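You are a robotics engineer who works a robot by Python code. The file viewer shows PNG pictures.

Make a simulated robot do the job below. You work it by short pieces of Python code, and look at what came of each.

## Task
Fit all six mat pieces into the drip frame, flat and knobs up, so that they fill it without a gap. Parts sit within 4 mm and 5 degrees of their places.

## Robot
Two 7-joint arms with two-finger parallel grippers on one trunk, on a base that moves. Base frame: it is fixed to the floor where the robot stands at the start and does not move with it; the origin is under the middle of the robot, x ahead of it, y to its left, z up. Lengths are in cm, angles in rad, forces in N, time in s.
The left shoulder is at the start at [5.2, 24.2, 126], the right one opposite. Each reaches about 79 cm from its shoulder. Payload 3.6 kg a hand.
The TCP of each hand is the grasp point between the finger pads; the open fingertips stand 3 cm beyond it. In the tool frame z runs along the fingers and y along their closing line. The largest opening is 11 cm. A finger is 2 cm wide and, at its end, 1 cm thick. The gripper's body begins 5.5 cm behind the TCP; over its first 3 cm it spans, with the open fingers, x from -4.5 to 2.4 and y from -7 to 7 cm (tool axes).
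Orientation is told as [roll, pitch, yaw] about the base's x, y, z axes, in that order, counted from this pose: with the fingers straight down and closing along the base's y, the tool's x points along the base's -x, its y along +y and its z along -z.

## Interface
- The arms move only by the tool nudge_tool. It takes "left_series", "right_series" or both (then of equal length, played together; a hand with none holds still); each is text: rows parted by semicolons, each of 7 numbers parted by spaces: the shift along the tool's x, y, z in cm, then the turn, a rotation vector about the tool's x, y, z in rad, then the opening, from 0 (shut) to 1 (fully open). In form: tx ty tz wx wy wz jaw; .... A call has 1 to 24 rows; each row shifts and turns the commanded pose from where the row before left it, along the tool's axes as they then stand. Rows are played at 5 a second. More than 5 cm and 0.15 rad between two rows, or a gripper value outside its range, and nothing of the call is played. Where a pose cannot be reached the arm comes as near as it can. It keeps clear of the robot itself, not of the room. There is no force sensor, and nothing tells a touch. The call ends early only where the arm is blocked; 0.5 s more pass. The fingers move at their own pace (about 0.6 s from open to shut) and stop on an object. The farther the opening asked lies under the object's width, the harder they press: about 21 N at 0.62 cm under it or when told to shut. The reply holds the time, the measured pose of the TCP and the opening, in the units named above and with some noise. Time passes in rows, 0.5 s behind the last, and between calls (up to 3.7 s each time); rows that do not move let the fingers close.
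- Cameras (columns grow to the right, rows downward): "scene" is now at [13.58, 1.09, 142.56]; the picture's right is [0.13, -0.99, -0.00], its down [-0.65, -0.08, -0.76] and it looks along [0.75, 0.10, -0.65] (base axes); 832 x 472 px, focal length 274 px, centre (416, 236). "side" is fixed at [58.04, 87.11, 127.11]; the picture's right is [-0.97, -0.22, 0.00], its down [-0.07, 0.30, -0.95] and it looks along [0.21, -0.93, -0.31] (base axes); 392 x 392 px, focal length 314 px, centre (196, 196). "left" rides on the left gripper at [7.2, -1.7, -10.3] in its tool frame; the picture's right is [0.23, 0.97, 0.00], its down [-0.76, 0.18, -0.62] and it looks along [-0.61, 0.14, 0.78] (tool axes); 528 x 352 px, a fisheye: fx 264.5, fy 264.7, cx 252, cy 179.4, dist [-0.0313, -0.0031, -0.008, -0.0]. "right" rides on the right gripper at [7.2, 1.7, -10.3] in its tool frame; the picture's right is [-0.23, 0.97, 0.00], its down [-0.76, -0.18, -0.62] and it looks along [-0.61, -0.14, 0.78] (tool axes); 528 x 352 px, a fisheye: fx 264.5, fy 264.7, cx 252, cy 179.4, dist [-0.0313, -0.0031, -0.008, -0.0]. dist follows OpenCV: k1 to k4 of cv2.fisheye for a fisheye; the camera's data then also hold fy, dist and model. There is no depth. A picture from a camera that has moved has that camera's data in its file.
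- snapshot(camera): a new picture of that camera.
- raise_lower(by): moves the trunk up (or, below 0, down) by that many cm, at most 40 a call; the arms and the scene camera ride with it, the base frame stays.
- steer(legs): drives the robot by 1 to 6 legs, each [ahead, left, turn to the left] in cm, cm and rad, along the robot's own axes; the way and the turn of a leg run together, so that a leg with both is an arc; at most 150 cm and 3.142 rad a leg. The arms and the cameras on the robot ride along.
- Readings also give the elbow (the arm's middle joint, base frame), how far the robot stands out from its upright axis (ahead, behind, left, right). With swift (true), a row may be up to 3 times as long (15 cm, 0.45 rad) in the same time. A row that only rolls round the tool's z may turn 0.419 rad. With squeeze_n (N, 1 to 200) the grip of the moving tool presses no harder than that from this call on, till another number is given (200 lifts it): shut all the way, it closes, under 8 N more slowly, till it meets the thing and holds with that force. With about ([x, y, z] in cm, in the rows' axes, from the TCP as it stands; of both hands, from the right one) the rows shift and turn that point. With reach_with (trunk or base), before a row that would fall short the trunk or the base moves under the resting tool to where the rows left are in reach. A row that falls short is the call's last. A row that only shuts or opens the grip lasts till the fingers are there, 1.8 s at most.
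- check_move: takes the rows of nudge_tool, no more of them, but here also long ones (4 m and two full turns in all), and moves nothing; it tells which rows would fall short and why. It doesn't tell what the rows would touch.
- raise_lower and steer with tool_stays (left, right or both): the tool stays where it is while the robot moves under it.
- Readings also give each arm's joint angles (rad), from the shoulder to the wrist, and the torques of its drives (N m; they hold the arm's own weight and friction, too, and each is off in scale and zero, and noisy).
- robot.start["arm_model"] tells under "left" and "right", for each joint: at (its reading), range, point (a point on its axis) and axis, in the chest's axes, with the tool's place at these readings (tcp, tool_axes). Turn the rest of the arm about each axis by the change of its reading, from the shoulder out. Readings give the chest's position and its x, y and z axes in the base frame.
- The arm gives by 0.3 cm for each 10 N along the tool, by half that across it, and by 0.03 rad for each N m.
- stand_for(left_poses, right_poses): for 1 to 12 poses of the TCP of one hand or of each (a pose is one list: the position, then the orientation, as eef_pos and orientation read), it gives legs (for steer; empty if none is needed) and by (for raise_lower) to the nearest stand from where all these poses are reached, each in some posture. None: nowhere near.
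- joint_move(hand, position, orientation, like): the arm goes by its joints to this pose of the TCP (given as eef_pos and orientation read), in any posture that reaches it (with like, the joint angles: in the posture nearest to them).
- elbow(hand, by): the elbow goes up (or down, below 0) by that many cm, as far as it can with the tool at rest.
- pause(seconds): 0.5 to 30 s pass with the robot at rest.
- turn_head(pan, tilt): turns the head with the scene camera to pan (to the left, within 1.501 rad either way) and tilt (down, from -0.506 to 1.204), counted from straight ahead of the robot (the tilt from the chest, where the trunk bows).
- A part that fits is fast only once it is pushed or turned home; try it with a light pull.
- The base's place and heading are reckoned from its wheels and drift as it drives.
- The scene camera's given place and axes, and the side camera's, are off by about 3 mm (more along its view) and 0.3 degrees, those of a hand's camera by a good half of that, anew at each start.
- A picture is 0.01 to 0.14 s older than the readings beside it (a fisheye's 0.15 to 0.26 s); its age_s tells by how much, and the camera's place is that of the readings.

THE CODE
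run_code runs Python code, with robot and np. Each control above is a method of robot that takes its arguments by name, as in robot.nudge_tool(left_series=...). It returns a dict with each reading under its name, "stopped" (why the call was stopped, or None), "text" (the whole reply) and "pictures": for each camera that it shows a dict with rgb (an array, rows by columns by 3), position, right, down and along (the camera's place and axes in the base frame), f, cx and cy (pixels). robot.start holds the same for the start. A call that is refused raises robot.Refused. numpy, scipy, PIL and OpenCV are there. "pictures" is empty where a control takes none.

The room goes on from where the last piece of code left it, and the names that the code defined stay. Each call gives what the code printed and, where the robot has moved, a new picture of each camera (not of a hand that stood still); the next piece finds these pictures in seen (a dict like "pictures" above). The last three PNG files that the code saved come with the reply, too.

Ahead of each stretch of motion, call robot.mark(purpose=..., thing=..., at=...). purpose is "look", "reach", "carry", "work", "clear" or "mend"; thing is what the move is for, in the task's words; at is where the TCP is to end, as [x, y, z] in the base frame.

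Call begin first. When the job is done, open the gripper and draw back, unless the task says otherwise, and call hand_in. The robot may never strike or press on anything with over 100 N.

Request:
begin()

```text
The code runs in /workdir/runs/start0.
time_s: 0.0
left_eef_pos: [39.06, 13.13, 109.17]
left_orientation: [0.0, 0.0, 0.002]
left_finger_gap: 11.01
left_joint angles: [1.716, 0.663, -1.56, 2.073, 2.26, -1.937, 2.04]
left_joint torques: [8.56, 1.0, 8.68, -0.52, 0.07, 0.03, -0.15]
left_elbow: [31.47, 41.28, 127.84]
right_eef_pos: [42.61, -14.5, 108.16]
right_orientation: [0.001, -0.003, 0.0]
right_finger_gap: 11.01
right_joint angles: [1.669, 0.668, -1.546, 1.948, 2.222, -1.948, 1.911]
right_joint torques: [14.07, -0.06, 7.51, -0.76, 0.17, 0.28, 0.1]
right_elbow: [31.56, -41.27, 126.16]
trunk travel left (down, up): [-37.5, 38.8]
robot x, y, heading: [0.13, 0.23, 0.001]
stands out: [48.1, 27.0, 47.1, 47.3]
chest position: [3.23, -0.04, 126.13]
chest axes: [[0.996, 0.0, -0.0892], [0.0, 1.0, 0.0], [0.0892, 0.0, 0.996]]
head pan, tilt: [0.129, 0.709]
at 0 s; pictures: scene, right, left, side
```

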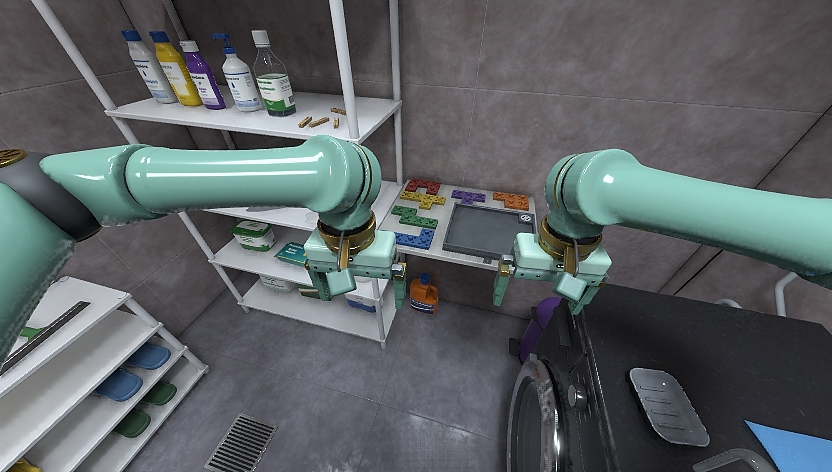

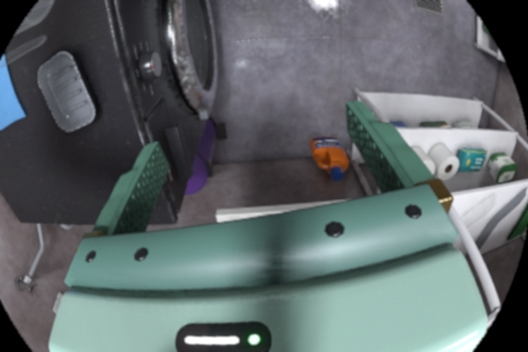

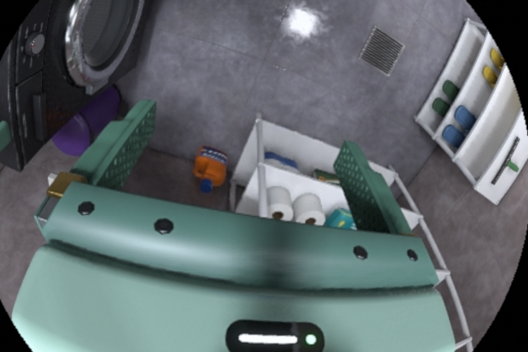

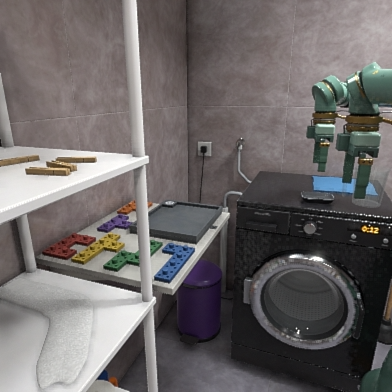

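```python
from PIL import Image
import cv2, json
S=robot.start
print([ (k,type(v).__name__) for k,v in S.items()])
print(S['arm_model'])
P=S['pictures']
for k,p in P.items():
    print(k,{a:b for a,b in p.items() if a!='rgb'})
def crop(p,box,s,name):
    im=Image.fromarray(p['rgb']).crop(box)
    im=im.resize((im.width*s,im.height*s),Image.BICUBIC); im.save(name)
crop(P['scene'],(380,160,560,280),7,'a.png')
crop(P['side'],(25,185,245,305),6,'b.png')
print([m for m in dir(robot) if not m.startswith('_')])
```

```text
[('stopped', 'NoneType'), ('text', 'str'), ('time_s', 'float'), ('left_eef_pos', 'list'), ('left_orientation', 'list'), ('left_finger_gap', 'float'), ('left_joint angles', 'list'), ('left_joint torques', 'list'), ('left_elbow', 'list'), ('right_eef_pos', 'list'), ('right_orientation', 'list'), ('right_finger_gap', 'float'), ('right_joint angles', 'list'), ('right_joint torques', 'list'), ('right_elbow', 'list'), ('trunk travel left (down, up)', 'list'), ('robot x, y, heading', 'list'), ('stands out', 'list'), ('chest position', 'list'), ('chest axes', 'list'), ('head pan, tilt', 'list'), ('pictures', 'dict'), ('arm_model', 'dict')]
{'left': {'at': [1.71514, 0.66392, -1.56032, 2.0731, 2.2595, -1.93662, 2.03977], 'range': [[-1.15192, 2.96706], [-0.40143, 2.56563], [-2.56563, 2.56563], [0.03491, 2.51327], [-2.86234, 2.86234], [-2.86234, 2.86234], [-3.00197, 3.00197]], 'point': [[1.93, 17.37, 0.02], [1.93, 24.17, 0.02], [9.23, 29.94, 1.09], [28.02, 41.1, 3.86], [32.32, 32.47, 4.59], [35.42, 13.15, 5.22], [35.91, 13.15, -0.26]], 'axis': [[0.0, -1.0, 0.0], [-0.1444, 0.0, 0.9895], [-0.7794, -0.6162, -0.1137], [0.1507, -0.0082, -0.9885], [-0.1579, 0.9869, -0.0323], [-0.8144, 0.3906, 0.4293], [-0.0892, 0.0, 0.996]], 'slides': [False, False, False, False, False, False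, False], 'tcp': [37.11, 13.15, -13.7], 'tool_axes': [[-0.996, -0.001, -0.0892], [-0.001, 1.0, -0.0001], [0.0892, 0.0, -0.996]]}, 'right': {'at': [1.66871, 0.66881, -1.54584, 1.94691, 2.22128, -1.94761, 1.91148], 'range': [[-1.15192, 2.96706], [-0.40143, 2.56563], [-2.56563, 2.56563], [0.03491, 2.51327], [-2.86234, 2.86234], [-2.86234, 2.86234], [-3.00197, 3.00197]], 'point': [[1.93, -17.37, 0.02], [1.93, -24.17, 0.02], [9.24, -29.97, 0.74], [28.09, -41.23, 2.68], [33.49, -33.25, 3.45], [39.06, -14.5, 4.46], [39.56, -14.5, -1.02]], 'axis': [[0.0, -1.0, 0.0], [0.0983, 0.0, -0.9952], [0.7808, -0.62, 0.0771], [-0.1136, -0.0195, 0.9933], [0.2845, 0.9573, 0.0514], [0.8579, 0.2903, -0.424], [0.091, -0.0005, -0.9959]], 'slides': [False, False, False, False, False, False, False], 'tcp': [40.79, -14.51, -14.46], 'tool_axes': [[-0.9959, -0.0015, -0.091], [-0.0014, 1.0, -0.0006], [0.091, -0.0005, -0.9959]]}}
scene {'position': array([ 13.58,   1.09, 142.56]), 'right': array([ 1.292e-01, -9.916e-01, -1.000e-04]), 'down': array([-0.6458, -0.0841, -0.7588]), 'along': array([ 0.7525,  0.0981, -0.6513]), 'f': 274.4, 'cx': 416.0, 'cy': 236.0, 'age_s': 0.043}
right {'position': array([ 35.4 , -12.87, 118.45]), 'right': array([ 2.257e-01,  9.742e-01, -2.000e-04]), 'down': array([ 0.7609, -0.1761,  0.6245]), 'along': array([ 0.6084, -0.1412, -0.781 ]), 'f': 264.5, 'cx': 252.0, 'cy': 179.4, 'fy': 264.7, 'dist': array([-0.0313, -0.0031, -0.008 , -0.    ]), 'model': 'fisheye', 'age_s': 0.174}
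left {'position': array([ 31.78,  11.54, 119.35]), 'right': array([-2.281e-01,  9.736e-01,  3.000e-04]), 'down': array([0.7622, 0.1783, 0.6222]), 'along': array([ 0.6057,  0.1422, -0.7828]), 'f': 264.5, 'cx': 252.0, 'cy': 179.4, 'fy': 264.7, 'dist': array([-0.0313, -0.0031, -0.008 , -0.    ]), 'model': 'fisheye', 'age_s': 0.161}
side {'position': array([ 58.04,  87.11, 127.11]), 'right': array([-0.9747, -0.2236,  0.    ]), 'down': array([-0.0689,  0.3003, -0.9513]), 'along': array([ 0.2128, -0.9273, -0.3081]), 'f': 313.6, 'cx': 196.0, 'cy': 196.0, 'age_s': 0.053}
['Refused', 'start']
at 0 s; pictures: a.png, b.png
```

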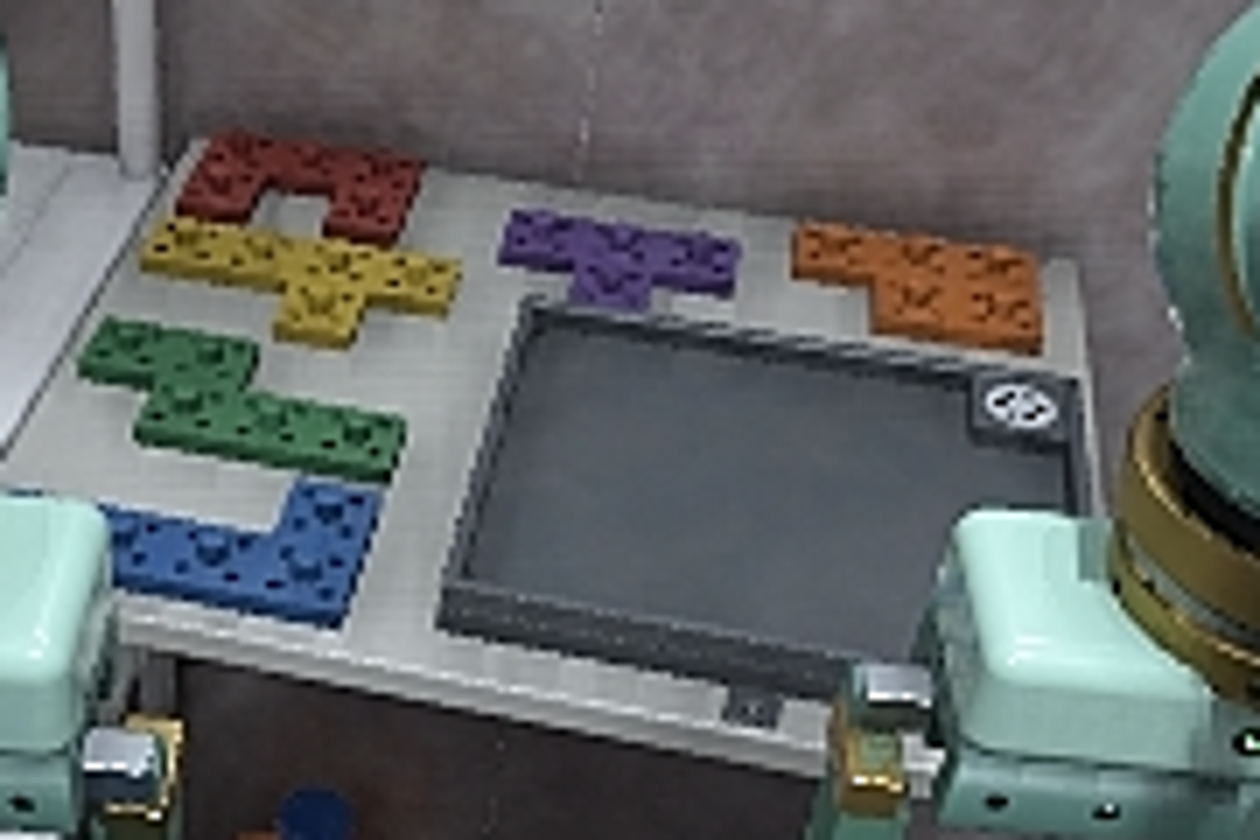

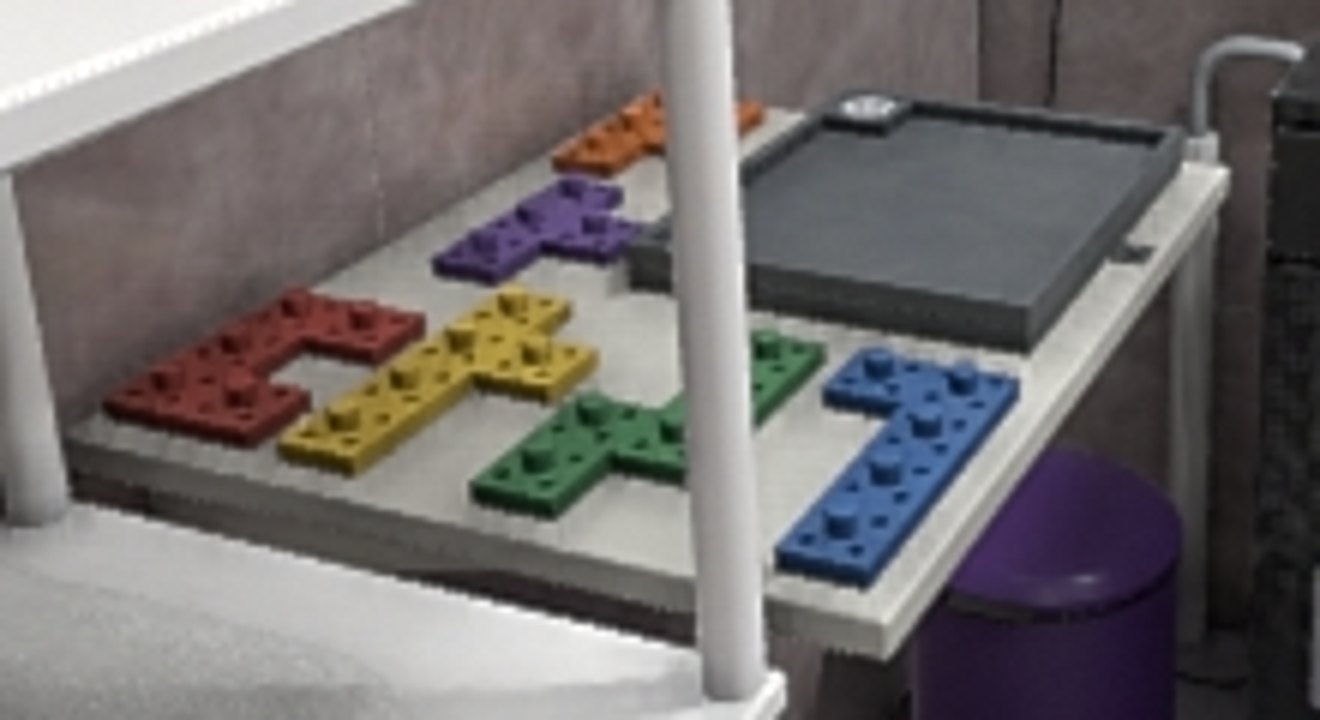

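```python
def ray(p,u,v):
    x=(u-p['cx'])/p['f']; y=(v-p['cy'])/p.get('fy',p['f'])
    if p.get('model')=='fisheye':
        td=np.hypot(x,y); k=p['dist']; t=td
        for _ in range(20):
            t=td/(1+k[0]*t**2+k[1]*t**4+k[2]*t**6+k[3]*t**8)
        s=np.sin(t)/max(td,1e-9); d=x*s*np.array(p['right'])+y*s*np.array(p['down'])+np.cos(t)*np.array(p['along'])
    else:
        d=x*np.array(p['right'])+y*np.array(p['down'])+np.array(p['along'])
    return d/np.linalg.norm(d)
def proj(p,X):
    X=np.asarray(X,float)-p['position']
    x=X@p['right']; y=X@p['down']; z=X@p['along']
    if p.get('model')=='fisheye':
        r=np.hypot(x,y); t=np.arctan2(r,z); k=p['dist']
        td=t*(1+k[0]*t**2+k[1]*t**4+k[2]*t**6+k[3]*t**8); s=td/np.maximum(r,1e-9)
        return np.stack([p['cx']+p['f']*x*s,p['cy']+p['fy']*y*s],-1)
    return np.stack([p['cx']+p['f']*x/z,p['cy']+p['f']*y/z],-1)
def tri(obs):
    A=np.zeros((3,3)); b=np.zeros(3)
    for p,u,v in obs:
        d=ray(p,u,v); M=np.eye(3)-np.outer(d,d); A+=M; b+=M@p['position']
    X=np.linalg.solve(A,b)
    return X,[np.round(proj(p,X)-[u,v],1) for p,u,v in obs]
def onz(p,u,v,z):
    d=ray(p,u,v); return p['position']+d*(z-p['position'][2])/d[2]
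sc=P['scene']; sd=P['side']
A_=lambda x,y:(sc,380+x/7,160+y/7); B_=lambda x,y:(sd,25+x/6,185+y/6)
for n,a,b in [('drain',(1020,405),(868,106)),('frame top near-left',(441,585),(1030,308)),('frame bot near-left',(438,630),(1030,350)),('blue knob',(328,503),(878,357)),('blue knob2',(305,560),(962,372)),('yellow knob',(188,232),(340,414)),('red',(218,178),(240,388)),('tab',(752,708),(1130,251)),('blue corner',(345,603),(1018,382))]:
    print(n,tri([A_(*a),B_(*b)]))
def avg(cam,n=6):
    ps=[robot.snapshot(camera=cam)['pictures'][cam] for _ in range(n)]
    p=dict(ps[-1]); p['rgb']=np.mean([q['rgb'].astype(float) for q in ps],0).round().astype(np.uint8); return p
sc0=avg('scene'); sd0=avg('side')
print(sc0['position'],sc0['along'])
```

```text
drain (array([ 94.94353985, -27.01899734,  85.2509647 ]), [array([ 0.3, -1. ]), array([0.4, 0.8])])
frame top near-left (array([77.51830431,  0.90594304, 85.25129586]), [array([ 0.1, -0.5]), array([0.3, 0.4])])
frame bot near-left (array([77.45307343,  0.83901039, 82.7255222 ]), [array([ 0.3, -0.8]), array([0.5, 0.7])])
blue knob (array([83.88351516,  6.52373425, 84.34569016]), [array([ 0.3, -0.9]), array([0.6, 0.9])])
blue knob2 (array([79.45085615,  7.16050087, 84.42865023]), [array([ 0.2, -0.7]), array([0.4, 0.6])])
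yellow knob (array([107.2577688 ,  16.96901536,  83.98540956]), [array([ 0.1, -0.4]), array([0.3, 0.5])])
red (array([113.16277929,  16.07905861,  84.18834532]), [array([ 0.1, -0.5]), array([0.3, 0.6])])
tab (array([ 74.53821281, -12.99430307,  82.63107809]), [array([ 0.4, -1.2]), array([0.6, 0.8])])
blue corner (array([77.32415554,  5.19885231, 83.46333827]), [array([-0.1,  0.4]), array([-0.3, -0.4])])
[ 13.58   1.09 142.56] [ 0.7525  0.0981 -0.6513]
at 0 s; pictures: none, as the robot has not moved
```

```python
def rect(p,z,x0,x1,y0,y1,s=16,grid=5,img=None):
    # rows: x from x1 (top) to x0; cols: y from y1 (left) to y0
    xs=x1-(np.arange(int((x1-x0)*s))+.5)/s; ys=y1-(np.arange(int((y1-y0)*s))+.5)/s
    X,Y=np.meshgrid(xs,ys,indexing='ij'); W=np.stack([X,Y,np.full_like(X,z)],-1)
    uv=(proj(p,W)-0.5).astype(np.float32)
    im=cv2.remap(np.ascontiguousarray(p['rgb'] if img is None else img),uv[...,0],uv[...,1],cv2.INTER_CUBIC)
    if grid:
        for x in np.arange(np.ceil(x0/grid)*grid,x1,grid):
            r=int((x1-x)*s); cv2.line(im,(0,r),(12,r),(255,255,0),1); cv2.putText(im,'%g'%x,(14,r+4),0,0.4,(255,255,0),1)
            for y in np.arange(np.ceil(y0/grid)*grid,y1,grid):
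                cv2.circle(im,(int((y1-y)*s),r),1,(255,255,0),-1)
        for y in np.arange(np.ceil(y0/grid)*grid,y1,grid):
            c=int((y1-y)*s); cv2.line(im,(c,0),(c,12),(255,255,0),1); cv2.putText(im,'%g'%y,(c-8,24),0,0.4,(255,255,0),1)
    return im
Image.fromarray(rect(sc0,83.6,68,128,-40,32)).save('a.png')
Image.fromarray(rect(sd0,83.6,68,128,-40,32)).save('b.png')
Image.fromarray(sc0['rgb']).resize((1664,944),Image.BICUBIC).save('c.png')
```

```text
at 0 s; pictures: a.png, b.png, c.png
```

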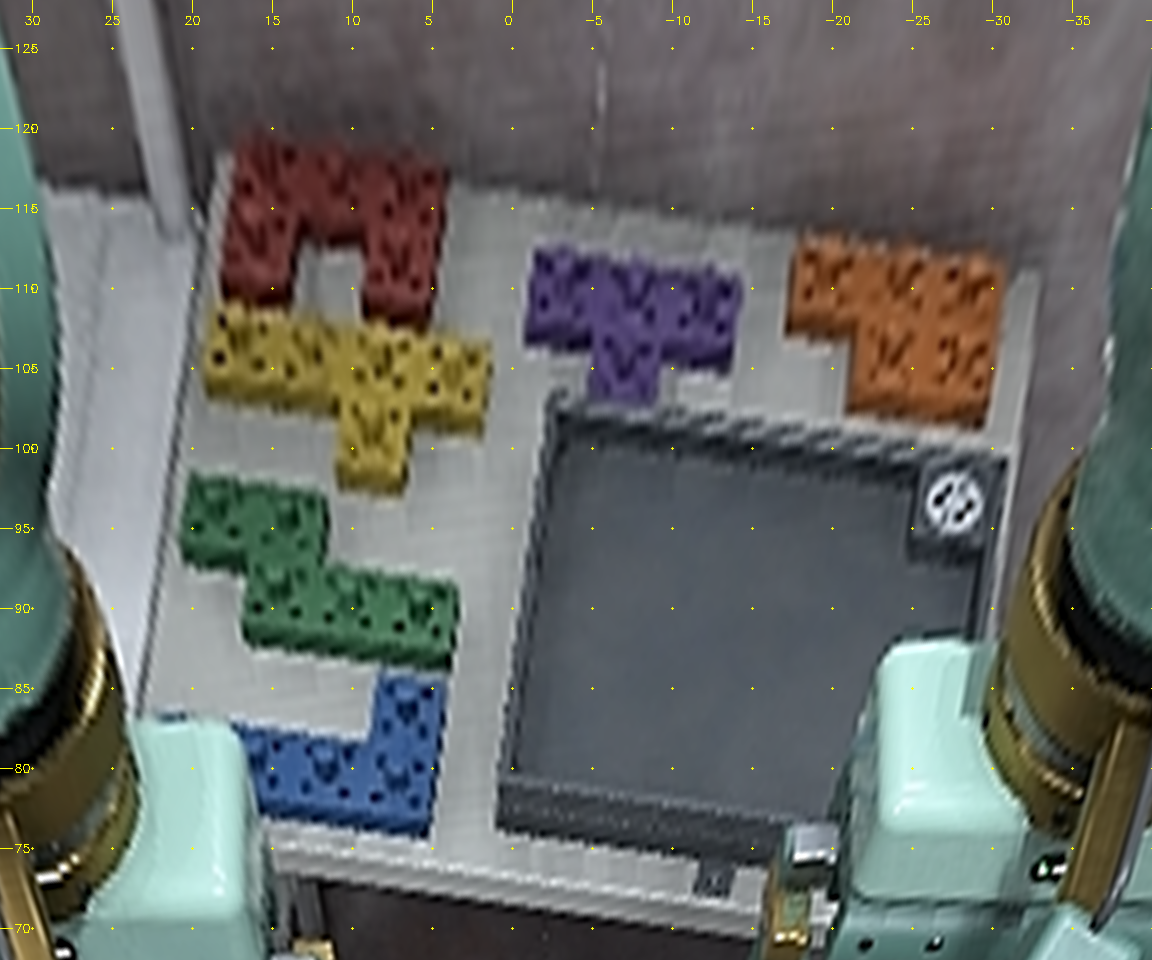

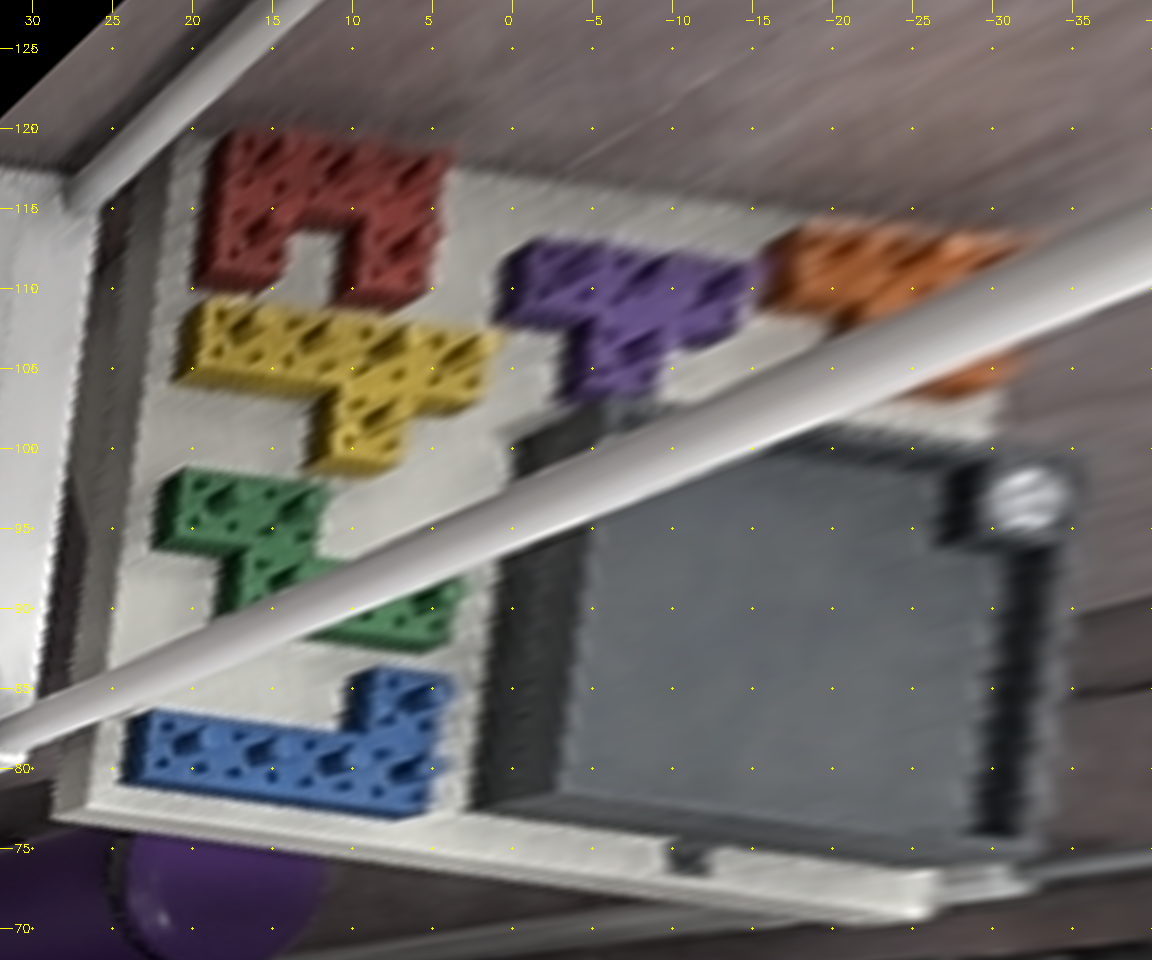

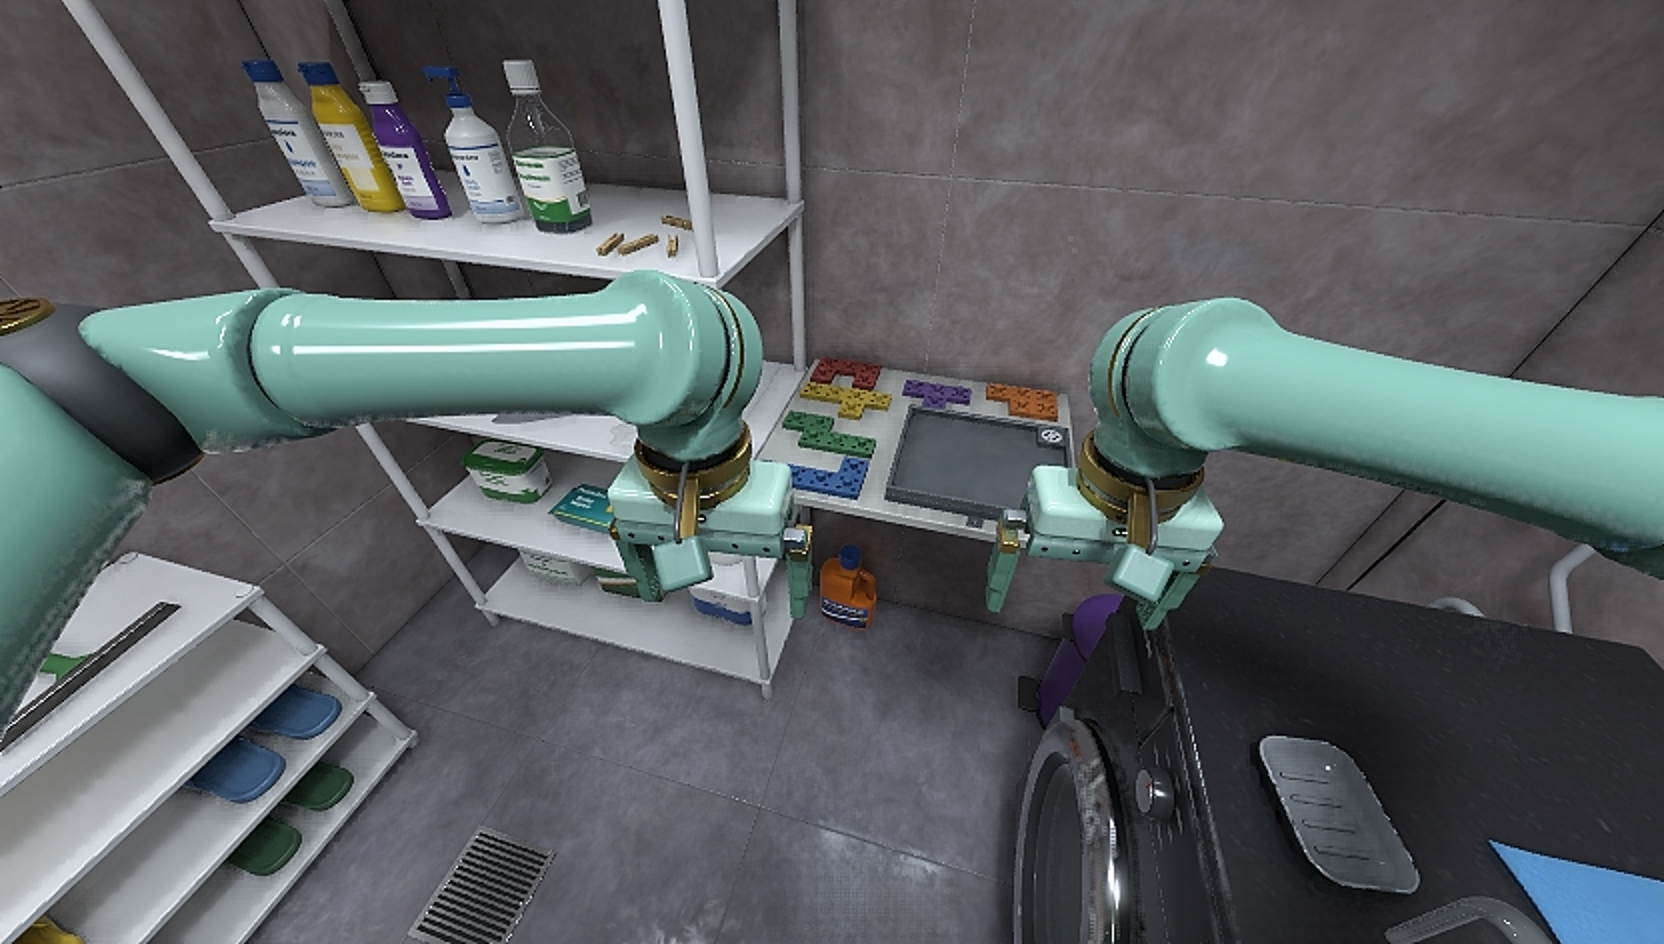

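```python
pcs={'red':[(0,0),(0,1),(1,1),(2,1),(2,0)],'yellow':[(0,1),(1,1),(2,1),(3,1),(2,0)],'green':[(0,1),(1,1),(1,0),(2,0),(3,0)],
'blue':[(0,0),(1,0),(2,0),(3,0),(3,1)],'purple':[(0,1),(1,1),(2,1),(1,0)],'orange':[(0,1),(1,1),(2,1),(1,0),(2,0)]}
def rot(c,k):
    for _ in range(k%4): c=[(-b,a) for a,b in c]
    return c
free={(c,r) for c in range(6) for r in range(5)}-{(5,4)}
sols=[]
def solve(free,left,cur):
    if not left: sols.append(dict(cur)); return
    t=min(free)
    for n in left:
        for k in range(4):
            c=rot(pcs[n],k); m=min(c); q=[(a-m[0]+t[0],b-m[1]+t[1]) for a,b in c]
            if all(x in free for x in q): solve(free-set(q),[l for l in left if l!=n],cur+[(n,(k,q))])
solve(free,list(pcs),[])
for s in sols:
    g=[['#']*6 for _ in range(5)]
    for n,(k,q) in s.items():
        for a,b in q: g[4-b][a]=n[0].upper()
    print('\n'.join(' '.join(r) for r in g)); print({n:k*90 for n,(k,q) in s.items()}); print()
# room
C_=lambda x,y:(sc0,x/2,y/2)
print('shelf corner',tri([C_(718,283),(sd0,147,160)]))
print('pole floor',onz(*C_(767,695),0), 'rack far', onz(*C_(492,622),0))
print('washer corner',tri([C_(1135,590),(sd0,234,207)]))
for n,uv in [('drain',(490,880)),('bottle',(848,625)),('bin pedal',(1025,700)),('shoe rack',(415,745)),('wall',(950,620))]: print(n,onz(*C_(*uv),0))
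for z in (85,):
  for uv in [(1150,640),(1230,900),(1215,570),(1640,648)]: print(uv,onz(*C_(*uv),z))
```

```text
G G G R R #
B P G G R Y
B P P R R Y
B P O O Y Y
B B O O O Y
{'blue': 270, 'green': 180, 'purple': 90, 'orange': 180, 'red': 270, 'yellow': 270}

shelf corner (array([ 82.88696776,  25.45203648, 113.95899222]), [array([-0. ,  0.4]), array([-0.2, -0.4])])
pole floor [84.1131264  28.03442058  0.        ] rack far [ 95.92194549 115.55874279   0.        ]
washer corner (array([ 68.43894896, -35.65429766,  80.91220941]), [array([ 2. , -8.1]), array([3.7, 4.3])])
drain [36.08627754 77.74693803  0.        ]
bottle [108.78382724   8.64785173   0.        ]
bin pedal [ 91.6957827  -41.02724692   0.        ]
shoe rack [ 59.73911173 113.30465457   0.        ]
wall [114.53004278 -21.85880651   0.        ]
(1150, 640) [ 54.59634943 -31.62453487  85.        ]
(1230, 900) [ 29.44066367 -30.70151575  85.        ]
(1215, 570) [ 66.78576097 -43.45446825  85.        ]
(1640, 648) [ 60.90029576 -88.24866215  85.        ]
at 0 s; pictures: none, as the robot has not moved
```

```python
crop(sd0,(0,100,392,392),3,'a.png')
crop(P['right'],(0,0,528,250),3,'b.png')
crop(sc0,(360,140,640,400),4,'c.png')
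def fk_base(r): return r
poses=[[80,13,87.5,0,0,-0.13],[91,12,87.5,0,0,-0.13],[105,10,87.5,0,0,-0.13],[113,11,87.5,0,0,-0.13],[108,-7,87.5,0,0,-0.13],[107,-24,87.5,0,0,-0.13],[87,-3,88,0,0,-1.7],[97,-10,88,0,0,3.0],[79,-15,88,0,0,3.0],[93,-20,88,0,0,-1.7],[82,-26,88,0,0,-1.7]]
r=robot.stand_for(right_poses=poses); print(r['text'])
r=robot.stand_for(right_poses=poses[:3]+poses[4:]); print(r['text'])
r=robot.stand_for(right_poses=[[40,-14,60,0,0,0]]); print(r['text'])
```

```text
legs: [[52.5, 15.0, 0.0], [0.0, 0.0, 0.524]]
by: 0.0
legs: [[52.5, 15.0, 0.0], [0.0, 0.0, 0.262]]
by: 0.0
legs: []
by: -20.0
at 0 s; pictures: scene, side, a.png, b.png, c.png
```

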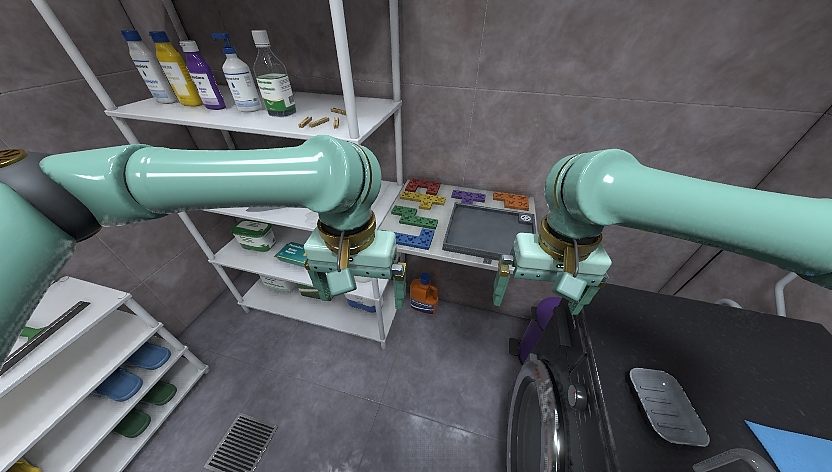

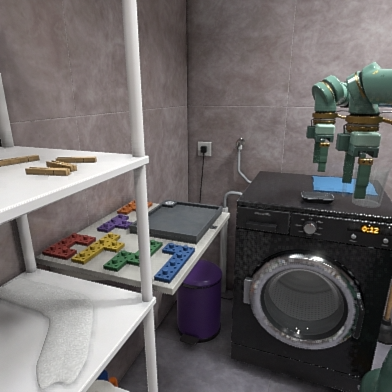

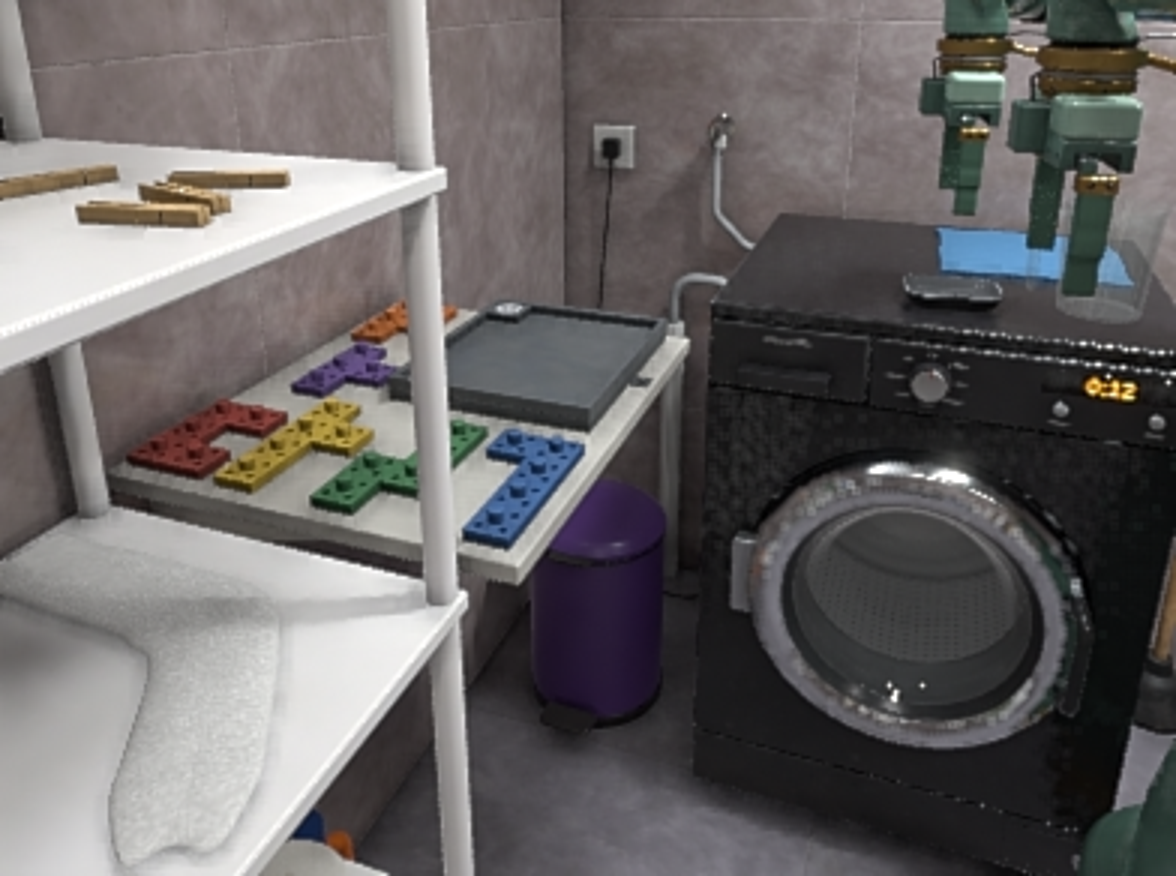

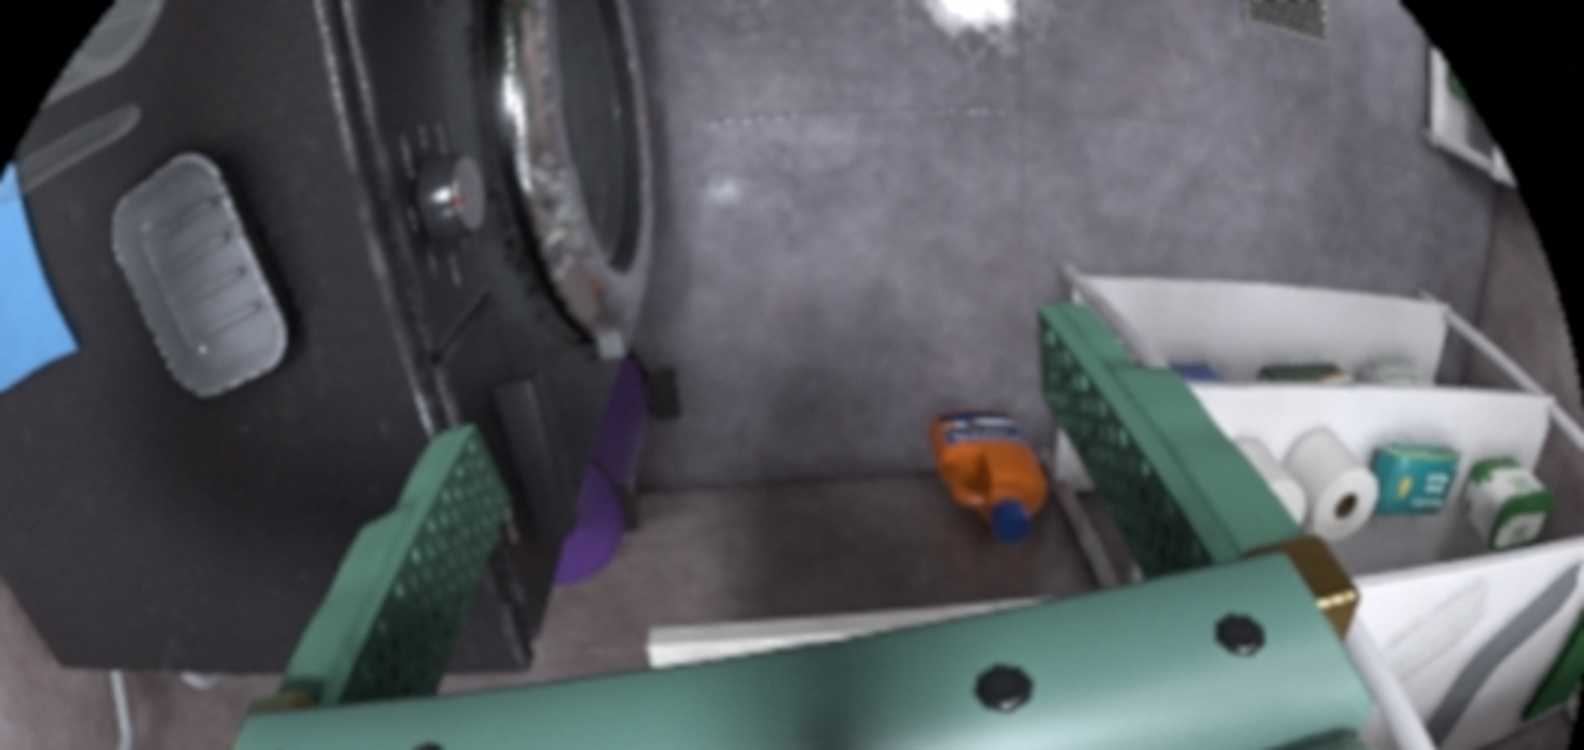

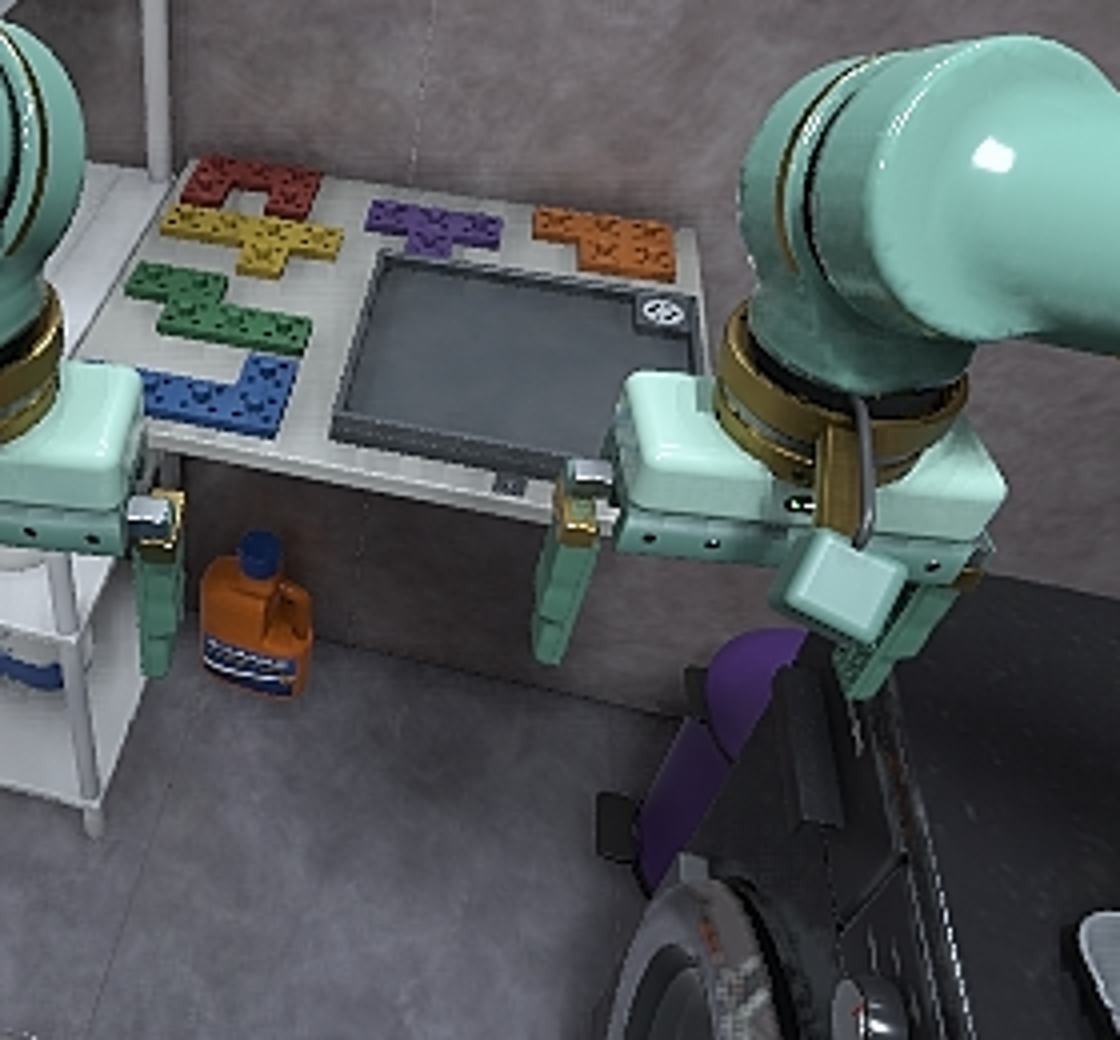

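```python
print('tile cross',tri([C_(952,177),(sd0,228/3,100+48/3)]))
print('table back L',onz(*A_(195,140),82.6),'R',onz(*A_(1075,262),82.6))
for uv in [(330,635),(450,665),(660,712)]: print('wall foot',onz(sc0,360+uv[0]/4,140+uv[1]/4,0))
print('far pole at shelf',onz(*C_(795,203),114),'front pole',onz(*C_(708,275),114),'left front',onz(*C_(215,225),114))
pr=P['right']
print('table corner FR',tri([(pr,650/3,632/3),(sd0,688/3,100+340/3)]))
print('door hinge',tri([(pr,610/3,345/3),(sc0,360+690/4,140+868/4)]))
print('washer knob',tri([(pr,470/3,205/3),(sd0,930/3,100+383/3)]))
print('washer corner',tri([(pr,530/3,668/3),(sd0,712/3,100+305/3)]))
from scipy.spatial.transform import Rotation as Rot
from scipy.optimize import least_squares
AM=S['arm_model']['right']
R0=np.array([[-1,0,0],[0,1,0],[0,0,-1.]])
def ori2R(o): return Rot.from_euler('xyz',o).as_matrix()@R0
def R2ori(R): return Rot.from_matrix(R@R0.T).as_euler('xyz')
def fk(q,AM=AM):
    R=np.eye(3); t=np.zeros(3); pts=[]
    for i in range(7):
        p=np.array(AM['point'][i]); a=np.array(AM['axis'][i]); a=a/np.linalg.norm(a)
        pts.append(R@p+t)
        Ri=Rot.from_rotvec(a*(q[i]-AM['at'][i])).as_matrix()
        t=R@(p-Ri@p)+t; R=R@Ri
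    return R@np.array(AM['tcp'])+t, R@np.array(AM['tool_axes']).T, pts
cp=np.array(S['chest position']); cR=np.array(S['chest axes']).T
x,R,pts=fk(S['right_joint angles']); print(cp+cR@x, R2ori(cR@R), cp+cR@pts[3])
lo,hi=np.array(AM['range']).T
def ik(p,R,cp,cR,q0,w=0.02):
    pl=cR.T@(np.array(p)-cp); Rl=cR.T@R
    def f(q):
        x,Rq,_=fk(q); return np.r_[x-pl,30*Rot.from_matrix(Rq@Rl.T).as_rotvec(),w*(q-q0)]
    s=least_squares(f,np.clip(q0,lo+.03,hi-.03),bounds=(lo+.02,hi-.02)); 
    return s.x,np.linalg.norm(s.fun[:6])
def chest(bx,by,h,dz=0):
    Rz=Rot.from_euler('z',h).as_matrix(); return Rz@(cp-[.13,.23,0])+[bx,by,dz],Rz@cR
for st in [(48,17,.52),(46,16,.6)]:
    c,Rc=chest(*st); print(st,'shoulder',np.round(c+Rc@np.array(AM['point'][1]),1))
    for ps in poses:
        q0=np.array(S['right_joint angles']); q0[6]-=ps[5]-st[2]
        q,e=ik(ps[:3],ori2R(ps[3:]),c,Rc,q0); print(ps,np.round(q,2),round(e,2),np.round(c+Rc@fk(q)[2][3]))
```

```text
tile cross (array([118.95851886,  -5.74920841, 120.16400692]), [array([ 0.1, -1.1]), array([0.4, 1.1])])
table back L [119.92216968  18.56555019  82.6       ] R [112.50431956 -33.58018928  82.6       ]
wall foot [120.27028651  -1.83007805   0.        ]
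wall foot [117.05765241 -20.42337875   0.        ]
wall foot [112.75001513 -51.01273359   0.        ]
far pole at shelf [121.98209815  22.16816029 114.        ] front pole [ 85.57474865  27.64826739 114.        ] left front [ 96.39031962 116.44495629 114.        ]
table corner FR (array([ 70.66323641, -28.30995886,  82.07661961]), [array([-0.2,  3.1]), array([0.9, 1.2])])
door hinge (array([ 63.66978164, -33.82030018,  47.8099676 ]), [array([1.1, 0.2]), array([1. , 0.5])])
washer knob (array([ 40.71985958, -29.34677043,  79.11942765]), [array([-0.1, -2.2]), array([-1. , -0.4])])
washer corner (array([ 68.72001976, -35.70297203,  85.05392326]), [array([-0. ,  0.4]), array([0.1, 0.1])])
[ 42.52292545 -14.51265738 108.09472238] [-0.00075907 -0.00143635  0.00406624] [ 31.46042457 -41.24868583 126.30094085]
(48, 17, 0.52) shoulder [ 64.5  -1.7 126. ]
[80, 13, 87.5, 0, 0, -0.13] [ 1.09  0.9  -1.78  2.34  1.35 -1.65  2.69] 0.0 [ 91. -13. 114.]
[91, 12, 87.5, 0, 0, -0.13] [ 1.19  1.01 -1.7   2.07  1.5  -1.48  2.24] 0.0 [ 91. -15. 117.]
[105, 10, 87.5, 0, 0, -0.13] [ 1.23  0.97 -1.6   1.58  1.72 -1.42  1.72] 0.0 [ 92. -14. 118.]
[113, 11, 87.5, 0, 0, -0.13] [ 1.26  0.79 -1.53  1.13  1.83 -1.46  1.44] 0.0 [ 94.  -8. 117.]
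[108, -7, 87.5, 0, 0, -0.13] [ 1.22  1.29 -1.66  1.5   1.82 -1.24  1.23] 0.0 [ 88. -22. 121.]
[107, -24, 87.5, 0, 0, -0.13] [ 1.24  1.5  -1.81  1.27  2.06 -1.09  0.65] 0.0 [ 84. -26. 123.]
[87, -3, 88, 0, 0, -1.7] [ 1.92  1.74 -2.55  2.2   1.5  -1.11  2.98] 6.49 [ 77. -30. 123.]
[97, -10, 88, 0, 0, 3.0] [ 1.32  1.57 -1.9   1.95  1.59 -1.12 -1.71] 0.0 [ 82. -28. 124.]
[79, -15, 88, 0, 0, 3.0] [ 1.26  1.99 -2.24  2.4   1.02 -0.95 -1.54] 0.0 [ 70. -32. 128.]
[93, -20, 88, 0, 0, -1.7] [ 1.46  1.85 -2.1   1.94  1.61 -1.03  2.66] 0.0 [ 74. -32. 126.]
[82, -26, 88, 0, 0, -1.7] [ 1.52  2.24 -2.24  2.08  1.48 -1.    2.43] 0.0 [ 62. -33. 127.]
(46, 16, 0.6) shoulder [ 63.9  -1.3 126. ]
[80, 13, 87.5, 0, 0, -0.13] [ 1.11  0.98 -1.78  2.33  1.34 -1.59  2.67] 0.0 [ 91. -12. 115.]
[91, 12, 87.5, 0, 0, -0.13] [ 1.2   1.09 -1.71  2.06  1.51 -1.43  2.22] 0.0 [ 91. -15. 118.]
[105, 10, 87.5, 0, 0, -0.13] [ 1.23  1.04 -1.6   1.56  1.74 -1.38  1.69] 0.0 [ 92. -13. 118.]
[113, 11, 87.5, 0, 0, -0.13] [ 1.24  0.86 -1.52  1.1   1.85 -1.44  1.4 ] 0.0 [ 93.  -7. 117.]
[108, -7, 87.5, 0, 0, -0.13] [ 1.23  1.35 -1.69  1.47  1.86 -1.2   1.19] 0.0 [ 88. -21. 122.]
[107, -24, 87.5, 0, 0, -0.13] [ 1.26  1.55 -1.89  1.23  2.13 -1.05  0.6 ] 0.0 [ 84. -25. 124.]
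[87, -3, 88, 0, 0, -1.7] [ 1.96  1.87 -2.55  2.2   1.5  -1.18  2.98] 6.09 [ 76. -30. 121.]
[97, -10, 88, 0, 0, 3.0] [ 1.35  1.64 -1.94  1.93  1.61 -1.09 -1.74] 0.0 [ 82. -27. 125.]
[79, -15, 88, 0, 0, 3.0] [ 1.27  2.04 -2.25  2.38  1.03 -0.91 -1.55] 0.0 [ 70. -32. 129.]
[93, -20, 88, 0, 0, -1.7] [ 1.52  1.92 -2.15  1.91  1.63 -1.04  2.63] 0.0 [ 74. -31. 126.]
[82, -26, 88, 0, 0, -1.7] [ 1.55  2.32 -2.25  2.06  1.5  -1.02  2.41] 0.0 [ 61. -33. 126.]
at 0 s; pictures: none, as the robot has not moved
```

```python
from scipy.spatial.transform import Slerp
def state(n=1,cam='side'):
    rs=[robot.snapshot(camera=cam) for _ in range(n)]
    return rs
rs=state(8)
print(np.std([r['right_eef_pos'] for r in rs],0),np.std([r['right_orientation'] for r in rs],0),np.std([r['right_joint angles'] for r in rs],0),np.std([r['right_joint torques'] for r in rs],0), np.std([r['right_finger_gap'] for r in rs]))
print(rs[-1]['text'])
def pose(h='right',n=6):
    rs=state(n); p=np.mean([r[h+'_eef_pos'] for r in rs],0)
    R=Rot.from_matrix([ori2R(r[h+'_orientation']) for r in rs]).mean().as_matrix(); return p,R
def rows_from(p0,R0_,seq):
    out=[]; p,R=np.array(p0,float),R0_
    for pn,Rn,j in seq:
        t=R.T@(np.array(pn)-p); w=Rot.from_matrix(R.T@Rn).as_rotvec()
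        out.append(' '.join('%.4f'%v for v in (*t,*w,j))); p,R=np.array(pn,float),Rn
    return '; '.join(out)
def ease(n):
    s=np.arange(1,n+1)/n; return 0.5*s+0.5*(s*s*(3-2*s))
pR,RR=pose('right'); pL,RL=pose('left')
n=6
seqR=[(pR+(np.array([37,-31,109.])-pR)*s,RR,1.0) for s in ease(n)]
seqL=[(pL+(np.array([28,26,109.])-pL)*s,RL,1.0) for s in ease(n)]
rr=rows_from(pR,RR,seqR); rl=rows_from(pL,RL,seqL)
print(robot.check_move(right_series=rr,left_series=rl)['text'])
print('jug',tri([(pr,125/3,120/3),(sd0,1035/3,100+262/3)]), onz(sd0,1100/3,100+310/3,85))
```

```text
Traceback (most recent call last):
  File "code7", line 7, in <module>
    print(np.std([r['right_eef_pos'] for r in rs],0),np.std([r['right_orientation'] for r in rs],0),np.std([r['right_joint angles'] for r in rs],0),np.std([r['right_joint torques'] for r in rs],0), np.std([r['right_finger_gap'] for r in rs]))
                  ~^^^^^^^^^^^^^^^^^
KeyError: 'right_eef_pos'
at 0 s; pictures: none, as the robot has not moved
```

```python
print(rs[-1]['text'], list(rs[-1].keys()))
hs=[robot.snapshot(camera='right')['pictures']['right'] for _ in range(6)]
for h in hs: print(h['position'],h['right'],h['along'])
print(np.std([h['rgb'].astype(float) for h in hs],0).mean())
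def pose_of(r,h='right'): return np.array(r[h+'_eef_pos']),ori2R(r[h+'_orientation'])
def rows_from(p0,R0_,seq):
    out=[]; p,R=np.array(p0,float),R0_
    for pn,Rn,j in seq:
        t=R.T@(np.array(pn)-p); w=Rot.from_matrix(R.T@Rn).as_rotvec()
        out.append(' '.join('%.4f'%v for v in (*t,*w,j))); p,R=np.array(pn,float),Rn
    return '; '.join(out)
def ease(n):
    s=np.arange(1,n+1)/n; return 0.5*s+0.5*(s*s*(3-2*s))
pR,RR=pose_of(S,'right'); pL,RL=pose_of(S,'left')
n=6
seqR=[(pR+(np.array([37,-31,109.])-pR)*s,RR,1.0) for s in ease(n)]
seqL=[(pL+(np.array([28,26,109.])-pL)*s,RL,1.0) for s in ease(n)]
rr=rows_from(pR,RR,seqR); rl=rows_from(pL,RL,seqL)
print(robot.check_move(right_series=rr,left_series=rl)['text'])
print('jug',tri([(pr,125/3,120/3),(sd0,1035/3,100+262/3)]), onz(sd0,1100/3,100+310/3,85))
```

```text
taken ['stopped', 'text', 'taken', 'pictures']
[ 35.4  -12.87 118.45] [ 2.257e-01  9.742e-01 -2.000e-04] [ 0.6084 -0.1412 -0.781 ]
[ 35.4  -12.87 118.45] [ 2.257e-01  9.742e-01 -2.000e-04] [ 0.6084 -0.1412 -0.781 ]
[ 35.4  -12.87 118.45] [ 2.257e-01  9.742e-01 -2.000e-04] [ 0.6084 -0.1412 -0.781 ]
[ 35.4  -12.87 118.45] [ 2.257e-01  9.742e-01 -2.000e-04] [ 0.6084 -0.1412 -0.781 ]
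[ 35.4  -12.87 118.45] [ 2.257e-01  9.742e-01 -2.000e-04] [ 0.6084 -0.1412 -0.781 ]
[ 35.4  -12.87 118.45] [ 2.257e-01  9.742e-01 -2.000e-04] [ 0.6084 -0.1412 -0.781 ]
4.324380831200567
left hand would fall short: row 6 (row 6: joint 4 at its end (1 is at the shoulder); short by 1.8 cm and 0.0 rad; the last pose is in reach with the trunk moved by 5.0 cm; with reach_with the robot looks for a place from which the rows are in reach)
jug (array([ 28.92479341, -36.21251828,  93.7598217 ]), [array([-0.3, -2. ]), array([-0.8, -0.1])]) [ 17.34308132 -45.71194255  85.        ]
at 0 s; pictures: scene, side
```

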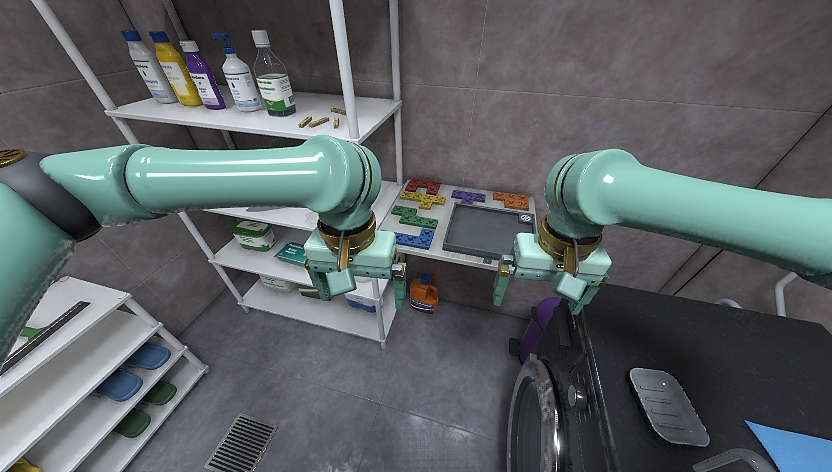

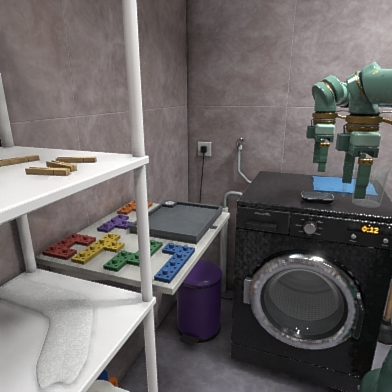

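```python
seqL=[(pL+(np.array([31,28,109.])-pL)*s,RL,1.0) for s in ease(n)]
rl=rows_from(pL,RL,seqL)
t=robot.check_move(right_series=rr,left_series=rl)['text']; print(t)
if 'short' not in t or 'no row' in t.lower():
    robot.mark(purpose='reach',thing='mat pieces',at=[37,-31,109])
    r=robot.nudge_tool(right_series=rr,left_series=rl); print(r['text'])
    if r['stopped'] is None:
        robot.mark(purpose='reach',thing='mat pieces',at=[94.7,9.4,109])
        r=robot.steer(legs=[[50.2,3.0,0.55]]); print(r['text'])
```

```text
every row is in reach
time_s: 1.7
left_eef_pos: [30.84, 27.92, 109.03]
left_orientation: [-0.002, 0.0, 0.0]
left_finger_gap: 11.01
left_joint angles: [1.714, 1.281, -1.543, 2.445, 2.286, -1.965, 1.81]
left_joint torques: [5.26, 0.39, 7.04, -0.84, 0.19, -0.05, -0.1]
left_elbow: [17.09, 53.09, 126.51]
right_eef_pos: [37.01, -31.04, 109.05]
right_orientation: [0.003, -0.003, 0.0]
right_finger_gap: 11.01
right_joint angles: [1.665, 1.244, -1.504, 2.197, 2.269, -1.99, 1.607]
right_joint torques: [10.37, -0.37, 6.79, -1.0, 0.22, 0.2, 0.13]
right_elbow: [17.86, -52.85, 126.43]
left joints allow a turn about the tool's z of: [5.411, -1.222]
right joints allow a turn about the tool's z of: [1.396, -5.236]
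trunk travel left (down, up): [-37.5, 38.8]
robot x, y, heading: [0.13, 0.23, 0.001]
stands out: [42.4, 27.0, 59.4, 59.4]
chest position: [3.23, -0.04, 126.12]
chest axes: [[0.996, 0.0, -0.0892], [0.0, 1.0, 0.0], [0.0892, 0.0, 0.996]]
head pan, tilt: [0.129, 0.709]
time_s: 7.7
left_eef_pos: [60.32, 56.04, 108.93]
left_orientation: [-0.001, 0.001, 0.53]
left_finger_gap: 11.01
left_joint angles: [1.716, 1.278, -1.543, 2.443, 2.288, -1.967, 1.812]
left_joint torques: [4.99, 0.88, 7.3, -0.64, 0.15, -0.01, -0.13]
left_elbow: [35.66, 70.59, 126.62]
right_eef_pos: [95.35, 8.31, 108.95]
right_orientation: [-0.001, -0.001, 0.529]
right_finger_gap: 11.01
right_joint angles: [1.667, 1.243, -1.506, 2.197, 2.271, -1.991, 1.611]
right_joint torques: [9.84, 0.28, 6.94, -0.81, 0.19, 0.26, 0.08]
right_elbow: [89.65, -20.19, 126.39]
trunk travel left (down, up): [-37.5, 38.8]
robot x, y, heading: [47.61, 16.34, 0.525]
stands out: [42.5, 28.2, 59.3, 59.4]
chest position: [50.57, 18.02, 126.16]
chest axes: [[0.8597, 0.5029, -0.0894], [-0.5049, 0.8632, 0.0002], [0.0772, 0.045, 0.996]]
head pan, tilt: [0.129, 0.709]
at 8 s; pictures: scene, right, left, side
```

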